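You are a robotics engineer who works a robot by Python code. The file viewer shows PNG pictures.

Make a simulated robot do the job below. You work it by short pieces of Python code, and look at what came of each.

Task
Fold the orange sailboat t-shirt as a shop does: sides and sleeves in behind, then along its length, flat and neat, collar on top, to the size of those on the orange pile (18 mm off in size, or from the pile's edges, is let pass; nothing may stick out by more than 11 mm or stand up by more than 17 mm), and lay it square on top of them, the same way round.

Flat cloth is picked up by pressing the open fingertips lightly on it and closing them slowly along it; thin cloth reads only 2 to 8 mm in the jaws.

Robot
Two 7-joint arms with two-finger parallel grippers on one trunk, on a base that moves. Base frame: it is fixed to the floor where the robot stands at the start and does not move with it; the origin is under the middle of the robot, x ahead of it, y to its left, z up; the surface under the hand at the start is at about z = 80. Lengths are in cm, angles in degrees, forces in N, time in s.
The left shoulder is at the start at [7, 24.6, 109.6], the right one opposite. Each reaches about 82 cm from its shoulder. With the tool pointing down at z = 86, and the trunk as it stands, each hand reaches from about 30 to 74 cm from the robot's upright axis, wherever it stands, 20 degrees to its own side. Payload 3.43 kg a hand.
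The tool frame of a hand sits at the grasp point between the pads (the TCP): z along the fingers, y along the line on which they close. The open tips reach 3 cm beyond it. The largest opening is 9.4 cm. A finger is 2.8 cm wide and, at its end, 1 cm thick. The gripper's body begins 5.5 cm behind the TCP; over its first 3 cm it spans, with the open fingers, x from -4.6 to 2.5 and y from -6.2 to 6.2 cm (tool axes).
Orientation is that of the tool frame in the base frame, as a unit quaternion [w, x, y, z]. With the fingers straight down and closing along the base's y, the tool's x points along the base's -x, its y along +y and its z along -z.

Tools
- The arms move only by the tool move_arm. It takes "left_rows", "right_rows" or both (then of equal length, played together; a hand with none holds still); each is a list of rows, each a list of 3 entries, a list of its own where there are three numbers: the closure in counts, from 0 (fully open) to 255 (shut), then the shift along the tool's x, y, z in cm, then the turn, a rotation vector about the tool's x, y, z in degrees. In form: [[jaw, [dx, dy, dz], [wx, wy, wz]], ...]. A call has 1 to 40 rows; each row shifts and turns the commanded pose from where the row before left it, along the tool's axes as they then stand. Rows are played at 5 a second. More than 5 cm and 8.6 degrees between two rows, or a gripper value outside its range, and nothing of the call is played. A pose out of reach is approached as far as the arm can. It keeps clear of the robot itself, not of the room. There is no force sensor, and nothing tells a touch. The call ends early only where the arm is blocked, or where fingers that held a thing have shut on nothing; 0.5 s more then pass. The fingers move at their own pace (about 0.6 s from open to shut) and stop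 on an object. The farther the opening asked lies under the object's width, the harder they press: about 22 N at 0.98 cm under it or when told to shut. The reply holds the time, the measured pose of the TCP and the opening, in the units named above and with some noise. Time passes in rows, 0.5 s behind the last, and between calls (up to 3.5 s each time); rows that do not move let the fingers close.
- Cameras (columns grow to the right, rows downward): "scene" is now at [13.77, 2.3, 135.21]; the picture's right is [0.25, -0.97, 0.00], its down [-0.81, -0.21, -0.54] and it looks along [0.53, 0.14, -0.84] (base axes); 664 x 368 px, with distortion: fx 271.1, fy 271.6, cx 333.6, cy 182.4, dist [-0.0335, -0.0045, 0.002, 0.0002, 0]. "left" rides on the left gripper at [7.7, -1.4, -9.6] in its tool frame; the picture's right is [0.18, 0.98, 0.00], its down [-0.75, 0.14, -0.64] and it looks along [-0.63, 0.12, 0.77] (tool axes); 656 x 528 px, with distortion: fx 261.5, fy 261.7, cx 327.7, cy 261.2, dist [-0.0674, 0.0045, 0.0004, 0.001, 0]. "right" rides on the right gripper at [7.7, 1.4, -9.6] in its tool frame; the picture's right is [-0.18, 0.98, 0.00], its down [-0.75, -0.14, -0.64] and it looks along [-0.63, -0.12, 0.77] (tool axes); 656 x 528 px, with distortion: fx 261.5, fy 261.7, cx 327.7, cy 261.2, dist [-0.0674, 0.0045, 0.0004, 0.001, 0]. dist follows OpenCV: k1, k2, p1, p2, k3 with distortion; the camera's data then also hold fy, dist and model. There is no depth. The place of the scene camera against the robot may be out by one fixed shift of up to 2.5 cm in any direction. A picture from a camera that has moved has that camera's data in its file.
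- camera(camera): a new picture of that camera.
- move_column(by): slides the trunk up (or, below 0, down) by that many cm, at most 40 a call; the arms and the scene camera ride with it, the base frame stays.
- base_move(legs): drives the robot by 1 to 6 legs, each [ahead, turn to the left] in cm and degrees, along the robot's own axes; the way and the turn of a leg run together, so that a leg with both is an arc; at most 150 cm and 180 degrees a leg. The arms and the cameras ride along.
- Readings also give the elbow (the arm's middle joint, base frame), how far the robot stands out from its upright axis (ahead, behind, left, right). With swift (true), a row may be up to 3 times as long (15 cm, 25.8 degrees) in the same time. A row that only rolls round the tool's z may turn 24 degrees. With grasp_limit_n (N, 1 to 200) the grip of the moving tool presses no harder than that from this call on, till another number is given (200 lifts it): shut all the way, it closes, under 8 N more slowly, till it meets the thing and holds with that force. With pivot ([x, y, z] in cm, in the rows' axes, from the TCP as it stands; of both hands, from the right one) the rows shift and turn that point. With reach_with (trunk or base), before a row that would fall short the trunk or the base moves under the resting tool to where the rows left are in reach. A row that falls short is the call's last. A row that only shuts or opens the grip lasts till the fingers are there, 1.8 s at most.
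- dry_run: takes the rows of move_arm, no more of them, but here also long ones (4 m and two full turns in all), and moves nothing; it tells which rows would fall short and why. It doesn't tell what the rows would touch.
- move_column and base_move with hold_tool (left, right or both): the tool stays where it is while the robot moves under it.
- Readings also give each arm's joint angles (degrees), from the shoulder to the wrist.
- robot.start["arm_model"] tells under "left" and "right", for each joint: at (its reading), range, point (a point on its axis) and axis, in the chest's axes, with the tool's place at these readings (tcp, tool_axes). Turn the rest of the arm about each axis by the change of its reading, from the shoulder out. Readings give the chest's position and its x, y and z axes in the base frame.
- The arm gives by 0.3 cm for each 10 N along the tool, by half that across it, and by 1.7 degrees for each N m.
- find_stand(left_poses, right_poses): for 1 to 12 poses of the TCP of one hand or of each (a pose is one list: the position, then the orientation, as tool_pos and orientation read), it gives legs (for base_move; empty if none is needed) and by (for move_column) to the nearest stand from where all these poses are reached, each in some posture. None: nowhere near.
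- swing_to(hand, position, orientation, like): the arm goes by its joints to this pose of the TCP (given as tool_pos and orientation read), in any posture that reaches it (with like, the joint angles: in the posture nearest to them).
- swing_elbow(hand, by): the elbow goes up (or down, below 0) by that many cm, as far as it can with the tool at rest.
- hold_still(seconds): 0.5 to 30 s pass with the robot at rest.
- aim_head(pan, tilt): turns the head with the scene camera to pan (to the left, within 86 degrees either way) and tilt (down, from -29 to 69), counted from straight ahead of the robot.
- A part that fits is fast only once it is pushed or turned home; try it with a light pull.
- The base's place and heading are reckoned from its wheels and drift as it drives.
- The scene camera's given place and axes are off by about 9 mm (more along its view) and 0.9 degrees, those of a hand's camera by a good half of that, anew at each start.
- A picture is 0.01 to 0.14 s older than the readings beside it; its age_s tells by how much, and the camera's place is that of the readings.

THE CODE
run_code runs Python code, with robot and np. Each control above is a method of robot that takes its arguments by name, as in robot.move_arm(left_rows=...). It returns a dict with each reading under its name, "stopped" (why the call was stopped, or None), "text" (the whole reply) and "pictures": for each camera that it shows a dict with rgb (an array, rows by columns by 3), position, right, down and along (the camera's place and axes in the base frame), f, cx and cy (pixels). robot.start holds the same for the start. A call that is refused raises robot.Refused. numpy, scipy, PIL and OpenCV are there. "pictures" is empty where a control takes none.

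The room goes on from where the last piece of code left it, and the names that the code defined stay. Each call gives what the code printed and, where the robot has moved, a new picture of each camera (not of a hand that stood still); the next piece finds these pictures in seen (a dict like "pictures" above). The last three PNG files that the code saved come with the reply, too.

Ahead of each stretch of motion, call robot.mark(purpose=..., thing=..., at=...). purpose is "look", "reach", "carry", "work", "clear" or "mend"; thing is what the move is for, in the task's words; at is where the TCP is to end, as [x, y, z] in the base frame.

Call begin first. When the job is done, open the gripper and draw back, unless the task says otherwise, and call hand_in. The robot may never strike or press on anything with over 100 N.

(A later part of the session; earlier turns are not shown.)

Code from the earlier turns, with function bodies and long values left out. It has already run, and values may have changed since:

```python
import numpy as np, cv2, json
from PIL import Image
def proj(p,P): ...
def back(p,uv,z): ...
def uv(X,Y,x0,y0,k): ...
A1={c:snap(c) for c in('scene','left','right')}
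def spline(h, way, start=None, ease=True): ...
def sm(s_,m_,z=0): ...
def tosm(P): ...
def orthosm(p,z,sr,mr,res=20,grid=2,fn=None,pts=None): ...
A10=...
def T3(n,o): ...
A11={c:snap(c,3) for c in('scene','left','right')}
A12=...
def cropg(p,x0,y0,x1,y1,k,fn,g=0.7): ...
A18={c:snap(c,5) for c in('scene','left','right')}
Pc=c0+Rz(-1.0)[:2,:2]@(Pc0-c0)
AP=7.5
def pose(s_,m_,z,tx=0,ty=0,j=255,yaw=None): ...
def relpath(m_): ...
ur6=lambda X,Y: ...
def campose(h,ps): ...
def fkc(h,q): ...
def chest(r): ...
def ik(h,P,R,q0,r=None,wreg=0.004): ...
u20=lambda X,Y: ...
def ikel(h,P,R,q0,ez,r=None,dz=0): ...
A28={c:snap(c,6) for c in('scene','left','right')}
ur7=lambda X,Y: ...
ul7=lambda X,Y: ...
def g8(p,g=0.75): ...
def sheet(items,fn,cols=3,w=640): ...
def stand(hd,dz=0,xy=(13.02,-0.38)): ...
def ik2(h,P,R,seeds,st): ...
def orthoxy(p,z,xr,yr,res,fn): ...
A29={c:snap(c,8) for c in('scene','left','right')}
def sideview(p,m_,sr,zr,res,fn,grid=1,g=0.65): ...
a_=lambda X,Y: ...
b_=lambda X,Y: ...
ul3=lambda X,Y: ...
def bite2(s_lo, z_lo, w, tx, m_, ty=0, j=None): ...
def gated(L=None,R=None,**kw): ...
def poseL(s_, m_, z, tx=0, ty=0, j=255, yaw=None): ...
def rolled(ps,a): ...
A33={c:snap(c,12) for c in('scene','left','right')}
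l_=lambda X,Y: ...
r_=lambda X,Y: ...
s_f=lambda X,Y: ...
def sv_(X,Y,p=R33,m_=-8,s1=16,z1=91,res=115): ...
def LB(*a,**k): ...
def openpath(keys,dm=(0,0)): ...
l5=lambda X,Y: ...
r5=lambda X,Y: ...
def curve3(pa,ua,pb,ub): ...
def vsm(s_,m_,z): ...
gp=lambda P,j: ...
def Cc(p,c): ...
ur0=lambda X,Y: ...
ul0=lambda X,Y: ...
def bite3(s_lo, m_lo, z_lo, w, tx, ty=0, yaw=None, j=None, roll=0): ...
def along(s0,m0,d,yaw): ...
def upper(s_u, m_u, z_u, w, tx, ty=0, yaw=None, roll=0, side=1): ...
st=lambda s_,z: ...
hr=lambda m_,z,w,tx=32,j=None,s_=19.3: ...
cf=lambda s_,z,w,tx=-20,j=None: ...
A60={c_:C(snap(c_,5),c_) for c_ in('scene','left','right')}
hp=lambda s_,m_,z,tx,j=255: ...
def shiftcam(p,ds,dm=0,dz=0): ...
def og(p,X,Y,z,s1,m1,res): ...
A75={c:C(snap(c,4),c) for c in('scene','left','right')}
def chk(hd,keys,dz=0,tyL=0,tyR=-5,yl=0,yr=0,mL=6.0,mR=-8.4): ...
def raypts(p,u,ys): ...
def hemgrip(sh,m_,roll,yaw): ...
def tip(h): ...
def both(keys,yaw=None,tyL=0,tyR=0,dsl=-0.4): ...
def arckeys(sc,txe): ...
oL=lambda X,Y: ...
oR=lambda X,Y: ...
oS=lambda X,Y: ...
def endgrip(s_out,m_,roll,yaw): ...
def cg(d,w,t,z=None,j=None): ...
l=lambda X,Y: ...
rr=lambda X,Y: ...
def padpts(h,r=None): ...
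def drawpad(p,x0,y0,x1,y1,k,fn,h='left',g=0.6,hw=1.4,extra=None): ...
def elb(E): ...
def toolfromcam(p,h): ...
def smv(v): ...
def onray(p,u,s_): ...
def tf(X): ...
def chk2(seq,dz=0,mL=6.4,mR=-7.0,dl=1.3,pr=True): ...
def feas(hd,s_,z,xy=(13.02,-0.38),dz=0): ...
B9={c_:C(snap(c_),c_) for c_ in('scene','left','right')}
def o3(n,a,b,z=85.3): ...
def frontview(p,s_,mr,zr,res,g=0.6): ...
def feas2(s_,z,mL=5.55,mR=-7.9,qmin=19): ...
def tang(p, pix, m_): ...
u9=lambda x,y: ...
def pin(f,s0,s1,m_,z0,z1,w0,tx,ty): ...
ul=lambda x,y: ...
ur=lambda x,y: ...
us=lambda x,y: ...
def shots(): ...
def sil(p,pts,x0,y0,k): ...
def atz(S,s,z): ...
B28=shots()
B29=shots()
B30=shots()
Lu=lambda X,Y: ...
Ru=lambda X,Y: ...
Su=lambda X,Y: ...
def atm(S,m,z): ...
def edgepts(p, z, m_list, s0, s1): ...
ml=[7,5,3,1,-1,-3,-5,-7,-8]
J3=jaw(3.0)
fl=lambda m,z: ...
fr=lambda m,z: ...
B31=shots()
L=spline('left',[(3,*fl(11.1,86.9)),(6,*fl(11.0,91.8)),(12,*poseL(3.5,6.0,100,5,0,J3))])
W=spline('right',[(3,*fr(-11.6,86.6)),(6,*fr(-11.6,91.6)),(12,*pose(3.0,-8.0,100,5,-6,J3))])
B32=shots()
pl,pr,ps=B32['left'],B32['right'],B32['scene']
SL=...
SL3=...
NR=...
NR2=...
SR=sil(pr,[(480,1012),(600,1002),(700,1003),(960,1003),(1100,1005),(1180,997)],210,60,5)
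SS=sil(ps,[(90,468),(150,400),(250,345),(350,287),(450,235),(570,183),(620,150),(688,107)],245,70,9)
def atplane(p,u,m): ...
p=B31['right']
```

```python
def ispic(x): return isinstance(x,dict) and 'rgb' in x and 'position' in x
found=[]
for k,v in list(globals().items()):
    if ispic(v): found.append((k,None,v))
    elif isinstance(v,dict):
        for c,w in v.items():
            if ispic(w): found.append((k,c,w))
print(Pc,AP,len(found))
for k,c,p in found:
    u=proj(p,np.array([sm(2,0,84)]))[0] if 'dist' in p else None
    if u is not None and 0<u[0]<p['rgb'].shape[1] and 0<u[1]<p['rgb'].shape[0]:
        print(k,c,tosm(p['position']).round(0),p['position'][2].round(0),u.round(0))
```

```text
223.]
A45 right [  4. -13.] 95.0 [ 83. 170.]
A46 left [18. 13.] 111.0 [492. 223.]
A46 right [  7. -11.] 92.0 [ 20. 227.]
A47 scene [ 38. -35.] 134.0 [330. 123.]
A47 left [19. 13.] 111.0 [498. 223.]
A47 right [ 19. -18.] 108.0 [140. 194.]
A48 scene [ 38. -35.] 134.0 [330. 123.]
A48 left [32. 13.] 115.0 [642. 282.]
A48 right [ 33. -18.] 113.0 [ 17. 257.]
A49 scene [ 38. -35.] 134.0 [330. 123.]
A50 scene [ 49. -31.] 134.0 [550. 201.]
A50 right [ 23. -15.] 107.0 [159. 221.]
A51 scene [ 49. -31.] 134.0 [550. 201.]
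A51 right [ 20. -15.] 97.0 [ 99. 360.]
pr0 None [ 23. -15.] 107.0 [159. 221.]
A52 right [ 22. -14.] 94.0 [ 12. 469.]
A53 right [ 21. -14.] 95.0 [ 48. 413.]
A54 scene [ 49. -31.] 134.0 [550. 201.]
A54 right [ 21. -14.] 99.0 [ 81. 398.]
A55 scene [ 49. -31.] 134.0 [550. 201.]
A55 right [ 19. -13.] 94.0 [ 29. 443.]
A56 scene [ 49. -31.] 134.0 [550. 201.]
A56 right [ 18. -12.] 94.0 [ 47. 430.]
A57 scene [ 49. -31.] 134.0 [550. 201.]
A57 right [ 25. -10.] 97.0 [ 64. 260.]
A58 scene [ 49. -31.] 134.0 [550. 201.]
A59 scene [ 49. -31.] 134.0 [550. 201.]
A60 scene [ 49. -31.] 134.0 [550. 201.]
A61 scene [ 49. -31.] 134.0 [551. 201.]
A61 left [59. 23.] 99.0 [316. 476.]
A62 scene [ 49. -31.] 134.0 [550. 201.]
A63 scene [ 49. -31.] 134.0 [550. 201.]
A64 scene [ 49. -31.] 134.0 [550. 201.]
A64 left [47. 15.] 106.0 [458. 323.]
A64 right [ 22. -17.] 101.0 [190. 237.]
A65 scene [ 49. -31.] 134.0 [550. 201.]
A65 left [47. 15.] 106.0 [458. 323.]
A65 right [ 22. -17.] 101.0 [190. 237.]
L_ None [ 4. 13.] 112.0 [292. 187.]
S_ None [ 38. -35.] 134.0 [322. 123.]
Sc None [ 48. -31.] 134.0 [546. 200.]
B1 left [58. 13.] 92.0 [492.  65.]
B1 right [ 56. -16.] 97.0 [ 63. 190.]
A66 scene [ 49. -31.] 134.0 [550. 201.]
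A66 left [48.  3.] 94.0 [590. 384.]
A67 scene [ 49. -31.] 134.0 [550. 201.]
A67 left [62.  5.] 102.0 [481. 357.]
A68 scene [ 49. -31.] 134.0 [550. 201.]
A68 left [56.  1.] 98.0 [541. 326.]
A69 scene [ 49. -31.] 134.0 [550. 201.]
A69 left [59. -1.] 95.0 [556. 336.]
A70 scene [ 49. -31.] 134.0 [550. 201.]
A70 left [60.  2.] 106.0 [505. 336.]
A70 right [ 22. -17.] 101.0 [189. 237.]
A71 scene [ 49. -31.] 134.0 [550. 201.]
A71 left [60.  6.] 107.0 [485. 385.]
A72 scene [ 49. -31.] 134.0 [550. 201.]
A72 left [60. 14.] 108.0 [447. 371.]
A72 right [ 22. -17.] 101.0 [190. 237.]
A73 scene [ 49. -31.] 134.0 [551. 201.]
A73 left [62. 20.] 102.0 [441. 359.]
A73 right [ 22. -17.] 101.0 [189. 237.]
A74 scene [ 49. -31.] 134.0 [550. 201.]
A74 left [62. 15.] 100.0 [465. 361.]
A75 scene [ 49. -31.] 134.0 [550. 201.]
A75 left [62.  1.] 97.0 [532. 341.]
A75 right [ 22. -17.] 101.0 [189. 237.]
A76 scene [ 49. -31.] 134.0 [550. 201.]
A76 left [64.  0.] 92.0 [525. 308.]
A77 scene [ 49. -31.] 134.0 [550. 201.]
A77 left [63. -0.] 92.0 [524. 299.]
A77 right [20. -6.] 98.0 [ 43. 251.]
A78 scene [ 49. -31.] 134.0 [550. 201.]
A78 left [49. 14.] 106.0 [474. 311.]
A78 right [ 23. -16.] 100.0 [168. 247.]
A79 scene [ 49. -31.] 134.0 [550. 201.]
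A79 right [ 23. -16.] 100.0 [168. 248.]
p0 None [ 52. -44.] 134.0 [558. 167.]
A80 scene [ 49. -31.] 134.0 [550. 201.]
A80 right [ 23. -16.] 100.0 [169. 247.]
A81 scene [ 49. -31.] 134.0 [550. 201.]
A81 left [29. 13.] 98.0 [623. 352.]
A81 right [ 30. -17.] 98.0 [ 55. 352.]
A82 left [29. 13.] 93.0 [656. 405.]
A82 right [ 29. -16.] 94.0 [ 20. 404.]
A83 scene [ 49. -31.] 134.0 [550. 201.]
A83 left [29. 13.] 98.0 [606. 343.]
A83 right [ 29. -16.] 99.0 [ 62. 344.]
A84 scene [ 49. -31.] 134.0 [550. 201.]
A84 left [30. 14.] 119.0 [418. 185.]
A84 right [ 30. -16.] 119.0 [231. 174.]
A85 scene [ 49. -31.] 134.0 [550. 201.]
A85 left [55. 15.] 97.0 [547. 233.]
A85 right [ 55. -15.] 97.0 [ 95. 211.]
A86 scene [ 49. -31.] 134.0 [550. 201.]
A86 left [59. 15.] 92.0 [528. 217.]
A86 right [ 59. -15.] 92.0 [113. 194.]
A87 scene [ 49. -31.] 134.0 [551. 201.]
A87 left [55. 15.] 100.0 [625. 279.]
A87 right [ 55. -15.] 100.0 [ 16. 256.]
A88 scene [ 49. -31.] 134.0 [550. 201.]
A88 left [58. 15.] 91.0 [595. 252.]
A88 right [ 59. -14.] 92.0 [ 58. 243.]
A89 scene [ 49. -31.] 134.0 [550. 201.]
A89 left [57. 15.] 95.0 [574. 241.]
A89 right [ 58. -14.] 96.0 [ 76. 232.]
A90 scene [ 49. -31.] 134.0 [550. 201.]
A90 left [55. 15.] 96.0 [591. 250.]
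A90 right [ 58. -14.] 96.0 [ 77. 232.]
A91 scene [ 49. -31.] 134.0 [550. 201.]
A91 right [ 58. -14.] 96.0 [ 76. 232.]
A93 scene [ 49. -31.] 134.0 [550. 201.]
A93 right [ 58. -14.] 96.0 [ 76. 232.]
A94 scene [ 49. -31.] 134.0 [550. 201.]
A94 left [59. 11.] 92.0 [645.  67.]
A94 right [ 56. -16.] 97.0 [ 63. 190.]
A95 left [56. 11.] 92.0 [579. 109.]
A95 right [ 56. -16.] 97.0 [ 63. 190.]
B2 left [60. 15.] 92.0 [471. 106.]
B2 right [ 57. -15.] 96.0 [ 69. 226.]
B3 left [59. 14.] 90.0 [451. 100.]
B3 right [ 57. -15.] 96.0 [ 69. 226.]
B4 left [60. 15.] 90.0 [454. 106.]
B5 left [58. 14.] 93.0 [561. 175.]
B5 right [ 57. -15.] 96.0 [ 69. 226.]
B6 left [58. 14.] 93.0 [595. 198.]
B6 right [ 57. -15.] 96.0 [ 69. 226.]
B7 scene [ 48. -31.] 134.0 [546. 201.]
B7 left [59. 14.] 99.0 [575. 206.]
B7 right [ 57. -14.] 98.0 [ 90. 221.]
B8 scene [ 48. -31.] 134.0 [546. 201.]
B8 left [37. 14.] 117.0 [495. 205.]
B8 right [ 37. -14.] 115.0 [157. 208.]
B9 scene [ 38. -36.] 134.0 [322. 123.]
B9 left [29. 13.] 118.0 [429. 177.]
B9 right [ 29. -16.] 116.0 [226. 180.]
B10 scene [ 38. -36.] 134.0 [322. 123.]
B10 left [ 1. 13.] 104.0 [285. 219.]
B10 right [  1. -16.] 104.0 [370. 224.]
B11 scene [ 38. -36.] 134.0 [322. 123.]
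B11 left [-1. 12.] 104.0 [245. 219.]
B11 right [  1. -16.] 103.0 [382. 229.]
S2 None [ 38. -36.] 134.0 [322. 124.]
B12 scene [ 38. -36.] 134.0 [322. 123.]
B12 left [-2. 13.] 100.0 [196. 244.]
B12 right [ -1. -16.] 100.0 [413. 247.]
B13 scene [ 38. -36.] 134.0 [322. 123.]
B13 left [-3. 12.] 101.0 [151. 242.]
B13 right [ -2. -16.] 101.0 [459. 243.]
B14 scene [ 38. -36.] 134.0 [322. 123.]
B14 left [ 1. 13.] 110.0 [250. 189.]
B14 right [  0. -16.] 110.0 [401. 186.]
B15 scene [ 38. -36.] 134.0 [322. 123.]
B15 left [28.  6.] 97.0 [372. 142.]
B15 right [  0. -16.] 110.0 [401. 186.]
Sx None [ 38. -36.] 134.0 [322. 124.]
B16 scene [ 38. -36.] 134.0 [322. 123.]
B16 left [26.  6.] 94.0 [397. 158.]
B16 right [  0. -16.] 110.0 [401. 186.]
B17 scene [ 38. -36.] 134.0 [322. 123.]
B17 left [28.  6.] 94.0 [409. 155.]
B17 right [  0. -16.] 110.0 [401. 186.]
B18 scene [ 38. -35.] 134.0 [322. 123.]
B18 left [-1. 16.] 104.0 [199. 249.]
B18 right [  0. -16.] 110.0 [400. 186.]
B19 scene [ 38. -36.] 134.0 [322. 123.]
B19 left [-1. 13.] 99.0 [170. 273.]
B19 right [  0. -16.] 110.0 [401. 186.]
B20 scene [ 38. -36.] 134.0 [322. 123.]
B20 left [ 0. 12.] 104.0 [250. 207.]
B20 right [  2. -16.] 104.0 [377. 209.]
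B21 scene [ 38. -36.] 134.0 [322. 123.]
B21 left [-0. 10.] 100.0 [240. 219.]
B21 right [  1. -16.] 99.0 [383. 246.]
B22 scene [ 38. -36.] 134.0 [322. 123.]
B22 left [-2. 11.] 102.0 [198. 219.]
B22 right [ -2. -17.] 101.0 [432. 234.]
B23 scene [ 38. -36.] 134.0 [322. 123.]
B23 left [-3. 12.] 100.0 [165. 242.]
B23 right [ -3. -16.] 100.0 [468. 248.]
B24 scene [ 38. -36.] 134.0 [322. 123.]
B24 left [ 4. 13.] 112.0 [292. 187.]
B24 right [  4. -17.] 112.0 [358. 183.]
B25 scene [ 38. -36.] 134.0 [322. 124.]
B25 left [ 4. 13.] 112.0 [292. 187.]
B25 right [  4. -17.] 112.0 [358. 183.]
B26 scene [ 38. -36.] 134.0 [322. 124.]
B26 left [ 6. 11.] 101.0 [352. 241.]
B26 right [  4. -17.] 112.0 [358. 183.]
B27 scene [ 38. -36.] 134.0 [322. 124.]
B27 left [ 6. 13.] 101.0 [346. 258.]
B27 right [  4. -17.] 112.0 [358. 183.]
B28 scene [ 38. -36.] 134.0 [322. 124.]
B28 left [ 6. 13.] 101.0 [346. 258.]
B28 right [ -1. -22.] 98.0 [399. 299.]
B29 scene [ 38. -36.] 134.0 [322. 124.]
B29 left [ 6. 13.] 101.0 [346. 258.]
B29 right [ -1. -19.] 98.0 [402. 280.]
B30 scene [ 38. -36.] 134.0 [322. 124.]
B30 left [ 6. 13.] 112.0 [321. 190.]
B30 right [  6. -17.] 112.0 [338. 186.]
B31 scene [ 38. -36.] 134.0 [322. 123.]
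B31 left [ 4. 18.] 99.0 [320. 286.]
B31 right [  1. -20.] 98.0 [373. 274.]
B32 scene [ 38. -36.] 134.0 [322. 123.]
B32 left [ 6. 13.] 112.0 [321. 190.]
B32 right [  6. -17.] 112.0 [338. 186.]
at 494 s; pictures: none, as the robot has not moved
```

```python
print(Pc,AP)
out=[]
for k,c,p in found:
    if 'dist' not in p: continue
    u=proj(p,np.array([sm(2,0,84)]))[0]
    if 0<u[0]<p['rgb'].shape[1] and 0<u[1]<p['rgb'].shape[0]:
        out.append('%s.%s(%d,%d,%d)@%d,%d'%(k,(c or '-')[0],*tosm(p['position']).round(0),p['position'][2],*u))
print(' '.join(out[:170]))
p=robot.start['pictures']['scene']
Image.fromarray(cv2.resize(p['rgb'],None,fx=2,fy=2,interpolation=cv2.INTER_CUBIC)).save('a.png')
```

```text
[ 63.13918396 -44.38088291] 7.5
seen.s(39,-35,135)@330,123 seen.r(5,-17,111)@339,192 seen.l(6,14,112)@318,194 v.l(56,11,91)@579,108 v.r(56,-16,96)@63,189 p.-(1,-20,98)@372,274 P0.s(53,-43,135)@567,172 P0.r(44,-30,122)@190,291 A0.s(53,-43,135)@567,172 A0.r(44,-30,122)@190,291 S.-(38,-35,134)@329,123 Lc.-(59,11,91)@644,66 Rc.-(56,-16,96)@62,189 pl.-(6,13,112)@320,190 pr.-(6,-17,111)@338,185 A1.s(50,-30,135)@558,205 A1.r(40,-18,123)@181,252 S1.-(48,-31,134)@543,200 ps.-(38,-36,133)@321,123 A2.s(50,-30,135)@559,205 A2.r(55,-25,95)@32,453 A3.s(50,-30,135)@558,205 A3.r(55,-25,93)@24,463 A4.s(50,-30,135)@559,205 PILE.-(48,-31,134)@543,201 A5.s(50,-30,135)@558,205 A6.s(50,-30,135)@559,205 A9.s(50,-30,135)@559,205 A10.s(50,-30,135)@559,205 S10.-(48,-31,134)@543,200 A11.s(46,-31,135)@487,162 A11.r(5,-11,105)@197,83 A12.s(46,-31,135)@487,162 A12.r(25,-17,96)@115,332 A13.r(24,-17,92)@93,373 A14.r(26,-17,92)@80,374 A15.s(46,-31,135)@487,162 A15.r(46,-17,101)@74,262 A16.s(46,-31,135)@487,162 S16.-(44,-31,134)@474,160 A17.s(46,-31,135)@488,161 A18.s(39,-35,135)@338,123 A18.l(28,-5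,102)@52,252 A18.r(40,-19,103)@212,388 A19.s(39,-35,135)@338,123 R18.-(40,-18,103)@213,382 L18.-(28,-5,102)@50,245 S19.-(37,-36,134)@326,124 A20.s(39,-35,135)@338,123 S22.-(38,-36,134)@326,124 A23.s(39,-35,135)@338,123 A24.s(39,-35,135)@338,123 S24.-(37,-36,134)@326,124 S24b.-(38,-35,133)@329,122 A25.s(39,-35,135)@338,124 A25.l(21,1,93)@337,38 A25.r(22,-16,90)@334,249 A26.s(39,-35,135)@338,124 A26.l(21,1,93)@336,38 A26.r(22,-16,90)@334,249 A27.s(39,-35,135)@338,124 A27.l(24,1,105)@324,40 A27.r(26,-16,103)@326,203 S7.-(38,-35,134)@329,123 L7.-(24,1,105)@328,34 R7.-(27,-16,103)@324,196 S4.-(38,-35,133)@329,122 B0.s(48,-31,133)@546,200 B0.l(56,11,91)@579,108 B0.r(56,-16,96)@63,189 S20.-(38,-35,133)@329,122 A28.s(39,-35,135)@338,123 A28.l(12,6,108)@517,49 A28.r(2,-30,100)@373,179 S8.-(38,-35,133)@329,122 L8.-(12,6,108)@523,44 R8.-(2,-30,101)@371,172 A29.s(39,-35,135)@338,123 A29.l(12,6,108)@518,49 A29.r(-3,-31,90)@384,151 S9.-(38,-35,133)@329,122 L9.-(12,6,108)@523,43 R9.-(0,-16,109)@400,186 P9.-(-3,-31,90)@384,151 S24c.-(38,-35,133)@329,122 A30.s(39,-35,135)@338,123 A30.l(27,-7,95)@305,129 A30.r(-3,-31,90)@384,151 L30.-(27,-6,95)@308,124 A31.s(39,-35,135)@338,123 A31.l(19,-7,97)@248,141 A31.r(-3,-31,90)@384,151 A32.s(39,-35,135)@338,123 A32.l(36,-7,95)@232,101 A32.r(-3,-31,90)@384,151 S32.-(38,-35,133)@329,122 R32.-(-2,-31,90)@382,143 P32.-(-3,-31,90)@384,151 A33.s(39,-35,135)@338,123 A33.l(34,-7,95)@49,101 A33.r(-3,-31,90)@384,151 S33.-(38,-35,133)@329,122 R33.-(-2,-31,90)@382,143 A34.s(39,-35,135)@338,124 A34.l(7,16,104)@381,276 A34.r(6,-14,102)@260,239 L34.-(7,16,104)@384,273 R34.-(6,-13,103)@258,231 S34.-(38,-35,133)@329,123 A35.l(6,14,99)@383,270 A35.r(6,-15,97)@271,245 L35.-(6,13,99)@386,265 R35.-(6,-15,97)@270,236 S35.-(38,-35,133)@329,122 A36.l(9,14,102)@425,262 A36.r(9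,-16,100)@230,238 A37.l(6,14,100)@413,275 A37.r(5,-15,97)@244,260 R37.-(5,-15,98)@242,251 L37.-(6,13,100)@416,270 A38.s(38,-35,133)@329,122 A38.l(6,13,100)@416,270 A38.r(5,-15,98)@242,251 A39.s(38,-35,133)@329,122 A39.l(8,13,102)@422,253 A39.r(7,-15,100)@235,227 A40.s(38,-35,133)@329,122 A40.l(10,13,105)@432,238 A40.r(9,-15,103)@222,210 A41.s(38,-35,133)@329,122 A41.l(13,13,107)@457,232 A41.r(10,-15,104)@219,196 A42.s(38,-35,133)@329,122 A42.l(17,13,109)@487,227 A42.r(4,-15,102)@196,229 A43.s(38,-35,133)@329,122 A43.l(17,13,109)@487,227 A43.r(8,-11,98)@143,243 pr3.-(8,-11,98)@143,243 A44.s(38,-35,133)@329,122 A44.l(18,13,109)@488,228 A44.r(17,-16,108)@159,207 pl3.-(17,13,109)@487,227 A45.s(38,-35,134)@329,123 A45.l(18,13,110)@492,222 A45.r(4,-13,94)@83,169 A46.l(18,13,110)@492,222 A46.r(7,-11,92)@19,227 A47.s(38,-35,134)@329,123 A47.l(19,13,111)@497,223 A47.r(19,-18,108)@140,193 A48.s(38,-35,133)@329,122 A48.l(32,13,115)@642,282 A48.r(33,-18,112)@17,257 A49.s(38,-35,133)@329,122 A50.s(49,-31,133)@550,200 A50.r(23,-15,106)@159,220 A51.s(49,-31,133)@550,200 A51.r(20,-15,97)@99,359 pr0.-(23,-15,106)@159,220 A52.r(22,-14,93)@12,469 A53.r(21,-14,95)@47,413 A54.s(49,-31,133)@550,200 A54.r(21,-14,98)@81,398 A55.s(49,-31,133)@550,200 A55.r(19,-13,93)@28,442 A56.s(49,-31,133)@550,200 A56.r(18,-12,93)@46,429 A57.s(49,-31,133)@550,200 A57.r(25,-10,97)@63,260
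at 494 s; pictures: a.png
```

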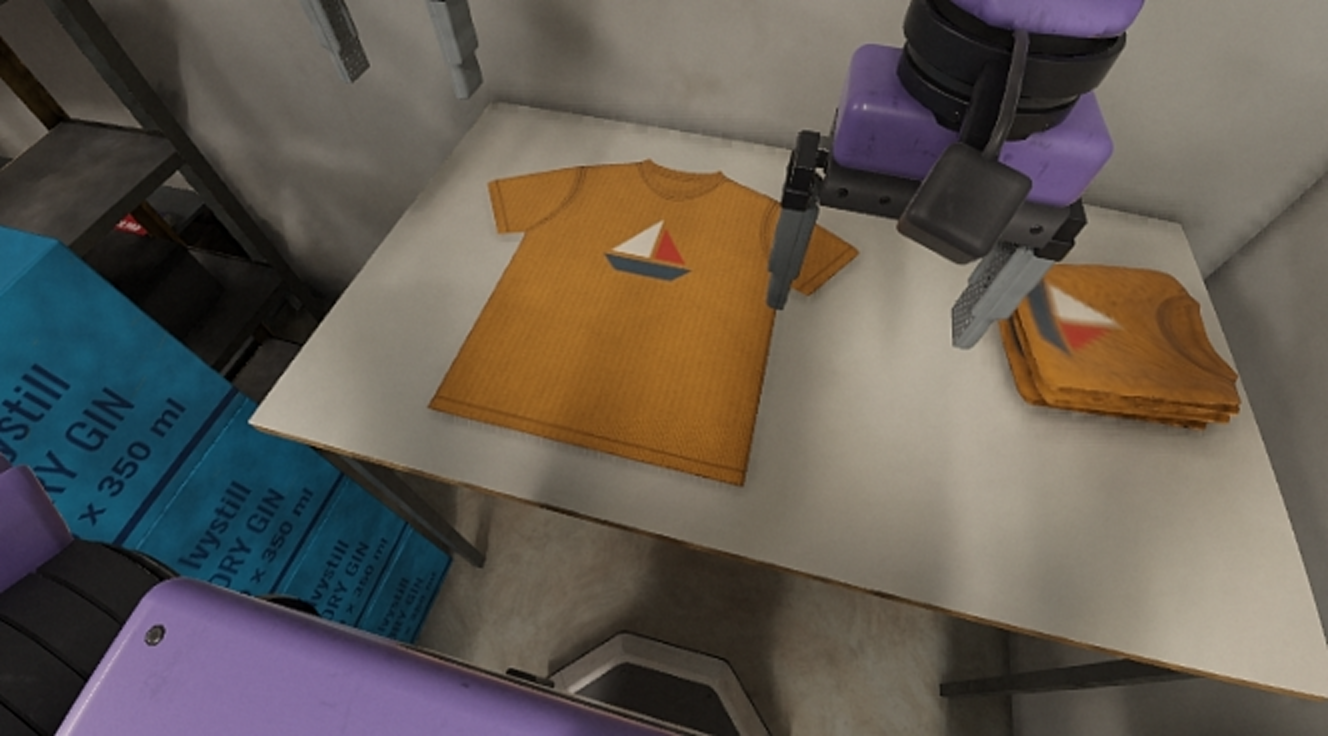

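```python
def cr(p,x0,y0,x1,y1,k,g=0.7):
    im=np.clip(255*(p['rgb']/255.)**g,0,255).astype(np.uint8)[y0:y1,x0:x1]
    return cv2.resize(im,None,fx=k,fy=k,interpolation=cv2.INTER_CUBIC)
Image.fromarray(np.vstack([np.hstack([cr(A1['scene'],485,150,655,270,5),cr(A10['scene'],485,150,655,270,5)]),np.hstack([cr(A60['scene'],485,150,655,270,5),cr(A75['scene'],485,150,655,270,5)])])).save('a.png')
Image.fromarray(np.vstack([cr(A29['right'],270,100,520,200,6),cr(A33['right'],270,100,520,200,6)])).save('b.png')
Image.fromarray(np.hstack([cr(A18['scene'],270,70,410,185,6),cr(B9['scene'],255,70,395,185,6)])).save('c.png')
```

```text
at 494 s; pictures: a.png, b.png, c.png
```

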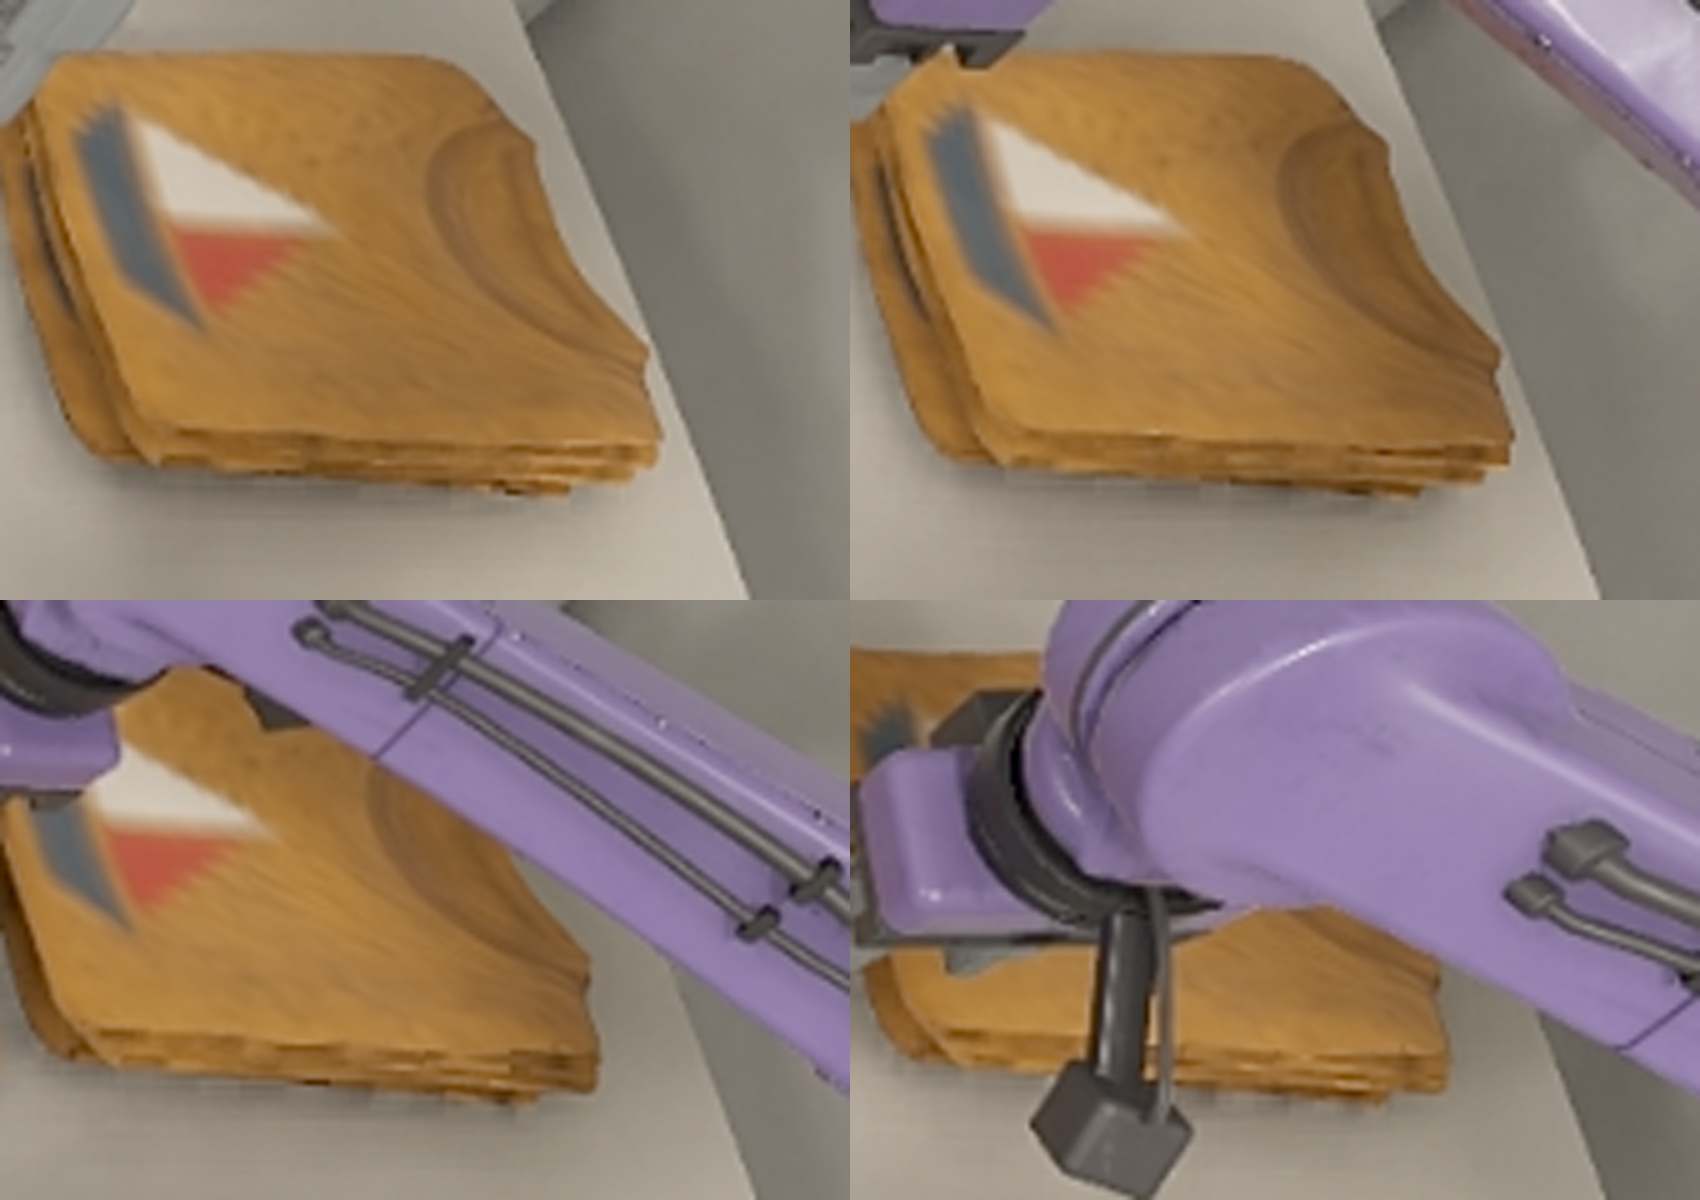

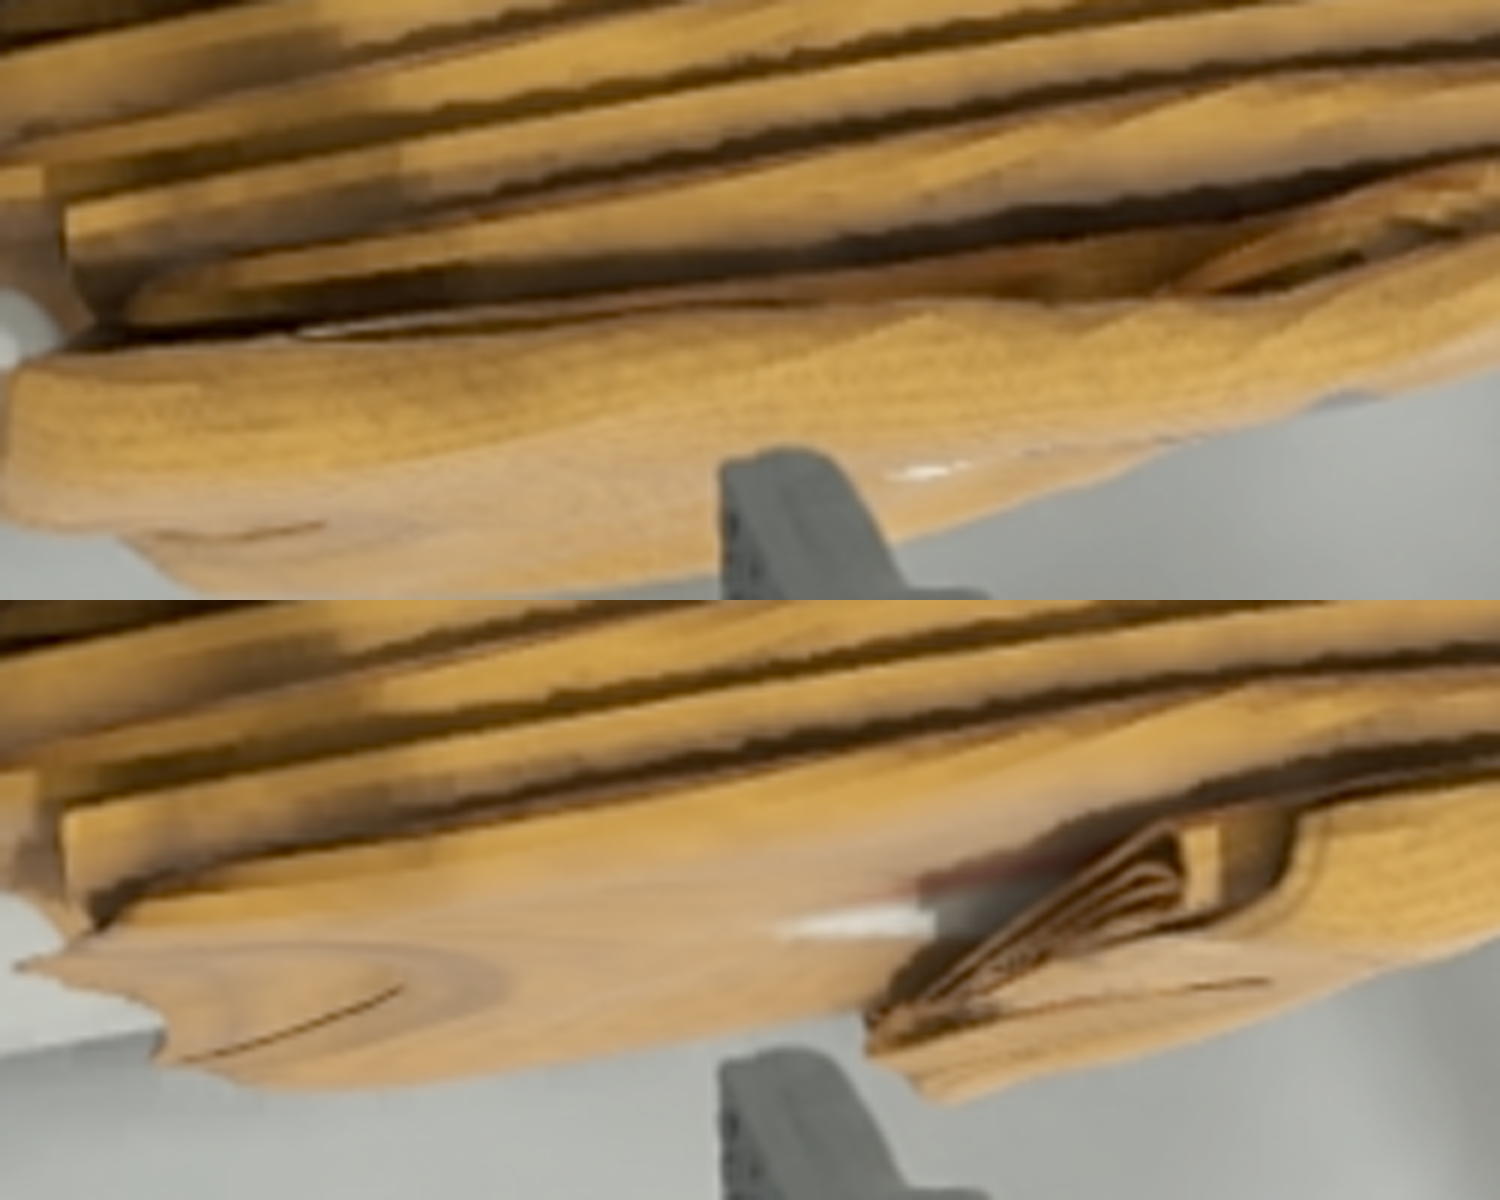

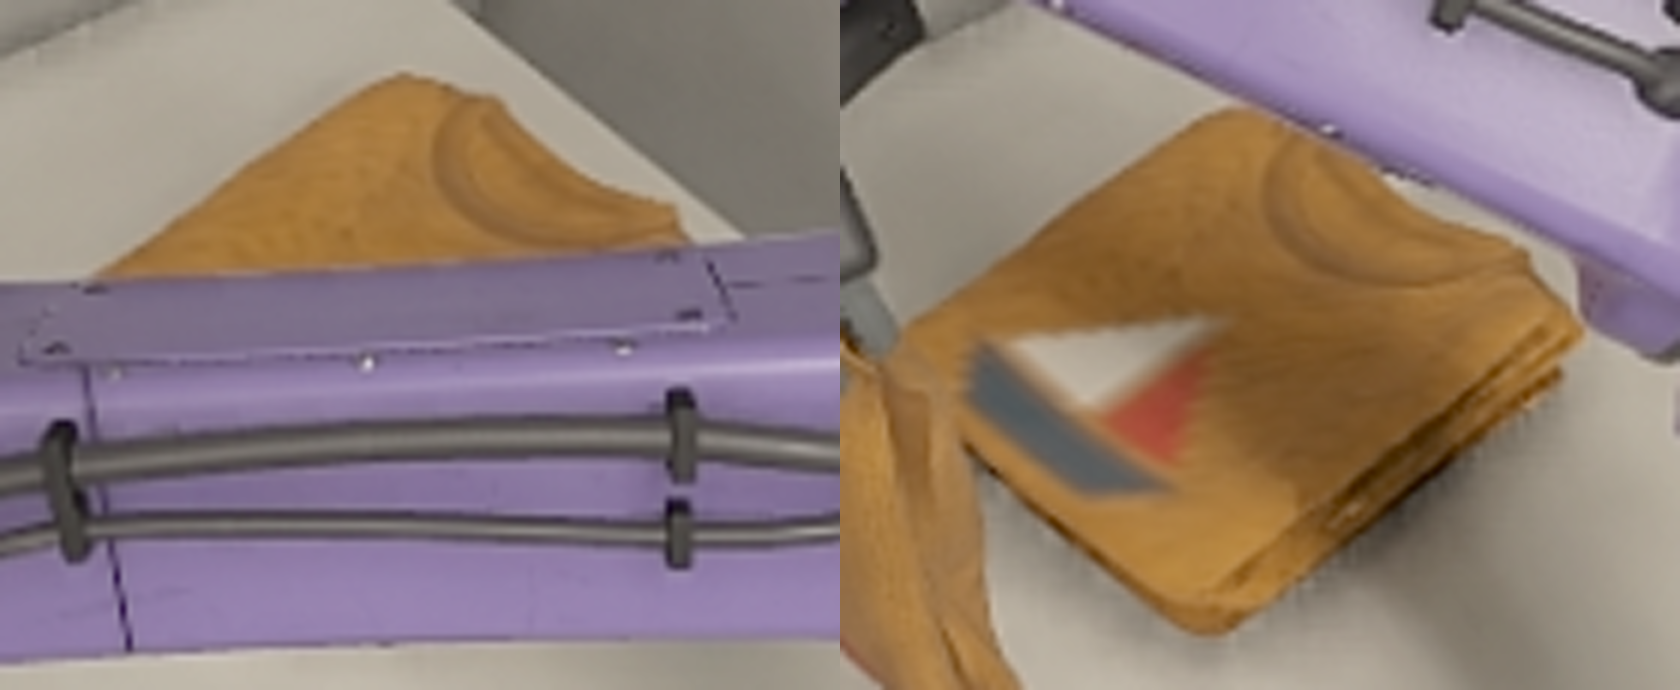

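```python
cropg(B31['right'],195,160,275,270,10,'a.png',0.6)
cropg(B29['right'],225,160,305,270,10,'b.png',0.6)
cropg(B30['right'],215,90,295,170,12,'c.png',0.6)
```

```text
at 494 s; pictures: a.png, b.png, c.png
```

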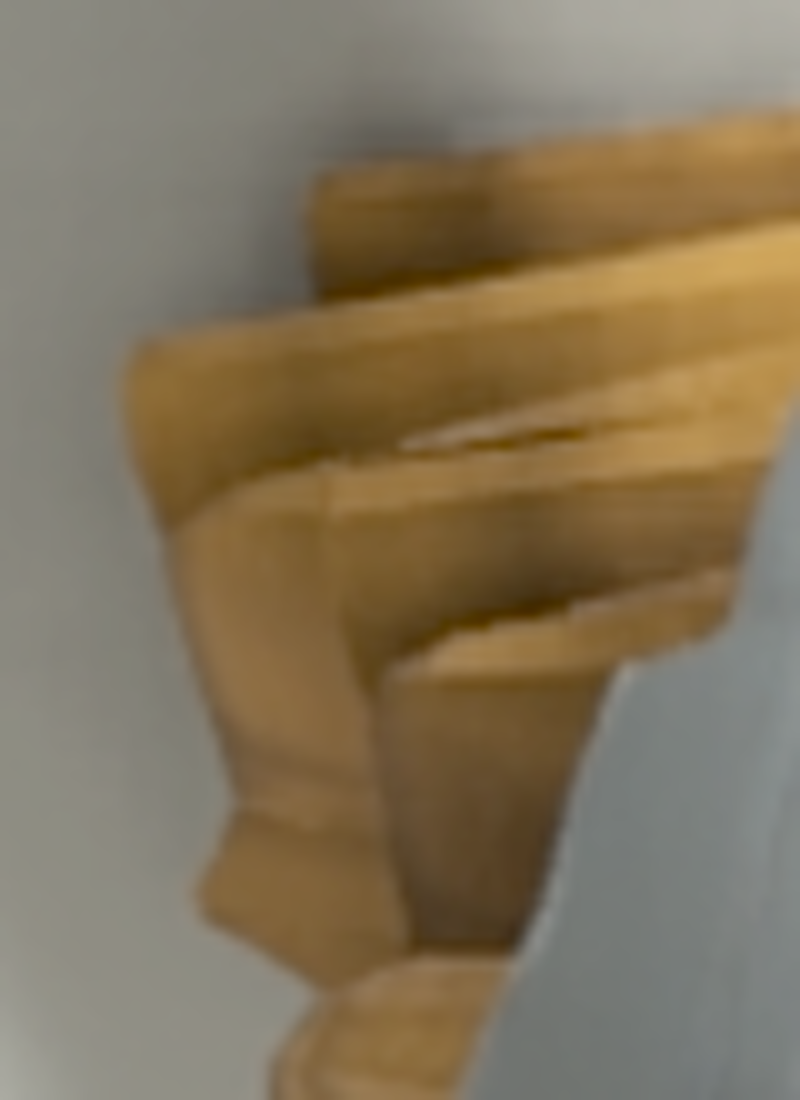

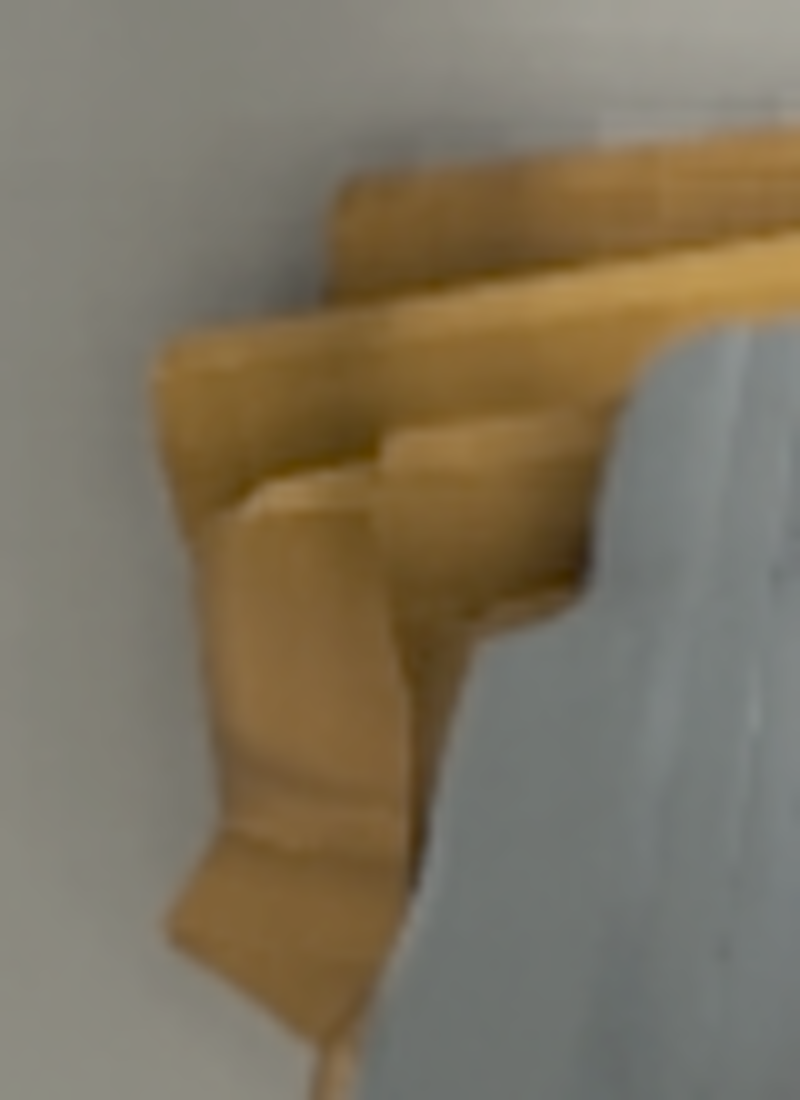

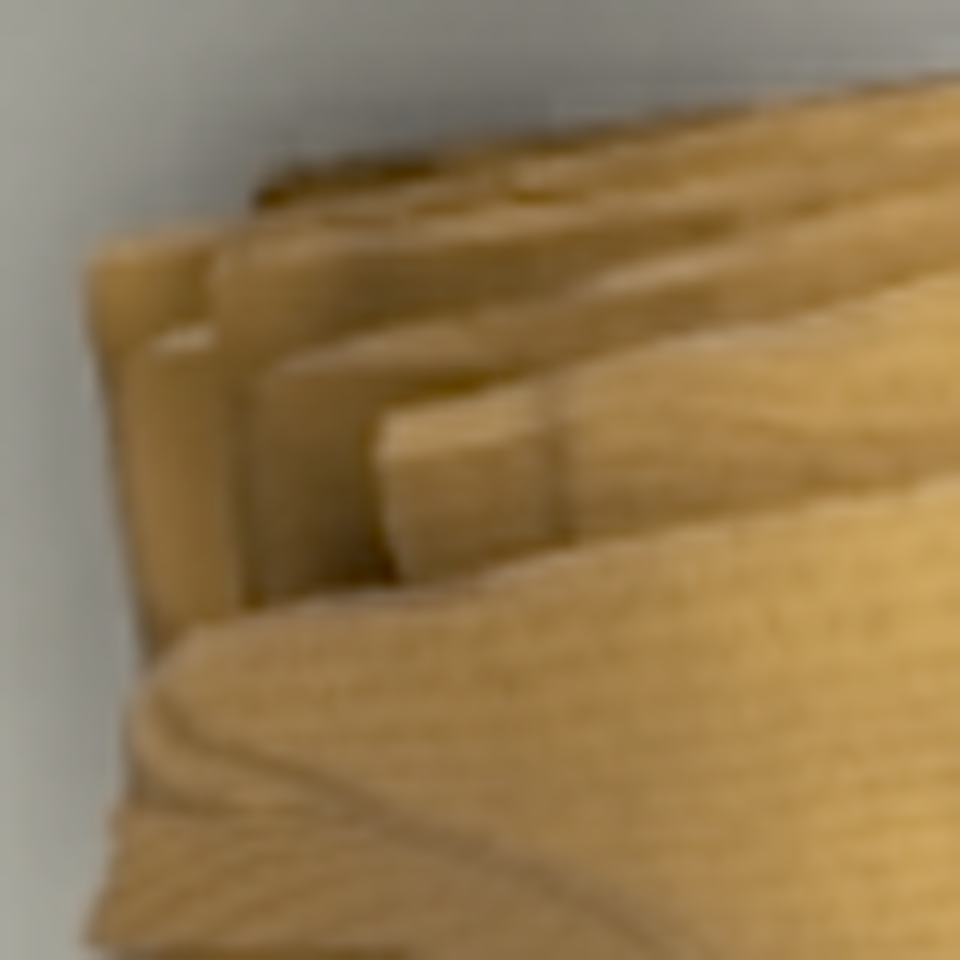

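```python
a=lambda X,Y:(B31['right'],uv(X,Y,195,160,10)); b=lambda X,Y:(B29['right'],uv(X,Y,225,160,10)); c=lambda X,Y:(B30['right'],uv(X,Y,215,90,12)); d=lambda X,Y:(B32['right'],uv(X,Y,215,90,12))
T3('3rd hem corner',[a(315,178),b(340,182),c(258,185),d(258,192)])
T3('2nd hem corner',[a(128,350),b(158,345),c(88,248),d(90,260)])
T3('2nd collar tip',[a(195,903),b(163,930),(B28['right'],uv(362,640,130,60,3))])
T3('top hem corner now',[a(325,470),d(228,292)])
T3('top hem corner before',[b(385,435),c(215,255)])
T3('2nd shoulder',[a(185,520),b(215,520),c(130,358),d(135,368)])
T3('top shoulder now',[a(390,672),d(275,415)])
# fold-end inner notch of the pile shirts
e=lambda X,Y:(B31['right'],uv(X,Y,480,130,8))
T3('top notch',[e(565,312),(B28['right'],uv(1326,440,130,60,3))])
T3('2nd notch',[e(188,175),(B28['right'],uv(1192,394,130,60,3)),(B29['right'],uv(1238,283,130,60,3))])
Image.fromarray(np.vstack([cr(A29['right'],200,20,600,200,4),cr(A28['right'],200,60,600,240,4)])).save('a.png')
cropg(A11['right'],0,0,400,260,4,'b.png',0.7)
cropg(A12['right'],0,200,300,460,4,'c.png',0.7)
```

```text
3rd hem corner [-8.32 -9.84] z 79.83 err 1.2
2nd hem corner [ -9.12 -10.12] z 82.18 err 0.8
2nd collar tip [-11.82  -4.28] z 81.81 err 0.8
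top hem corner now [-7.2  -9.95] z 83.97 err 0.4
top hem corner before [ -7.02 -10.36] z 84.2 err 0.5
2nd shoulder [-8.6  -9.47] z 83.46 err 1.2
top shoulder now [-6.64 -9.32] z 85.39 err 0.7
top notch [13.8  -8.93] z 84.24 err 1.6
2nd notch [11.32 -9.57] z 82.62 err 0.9
at 494 s; pictures: a.png, b.png, c.png
```

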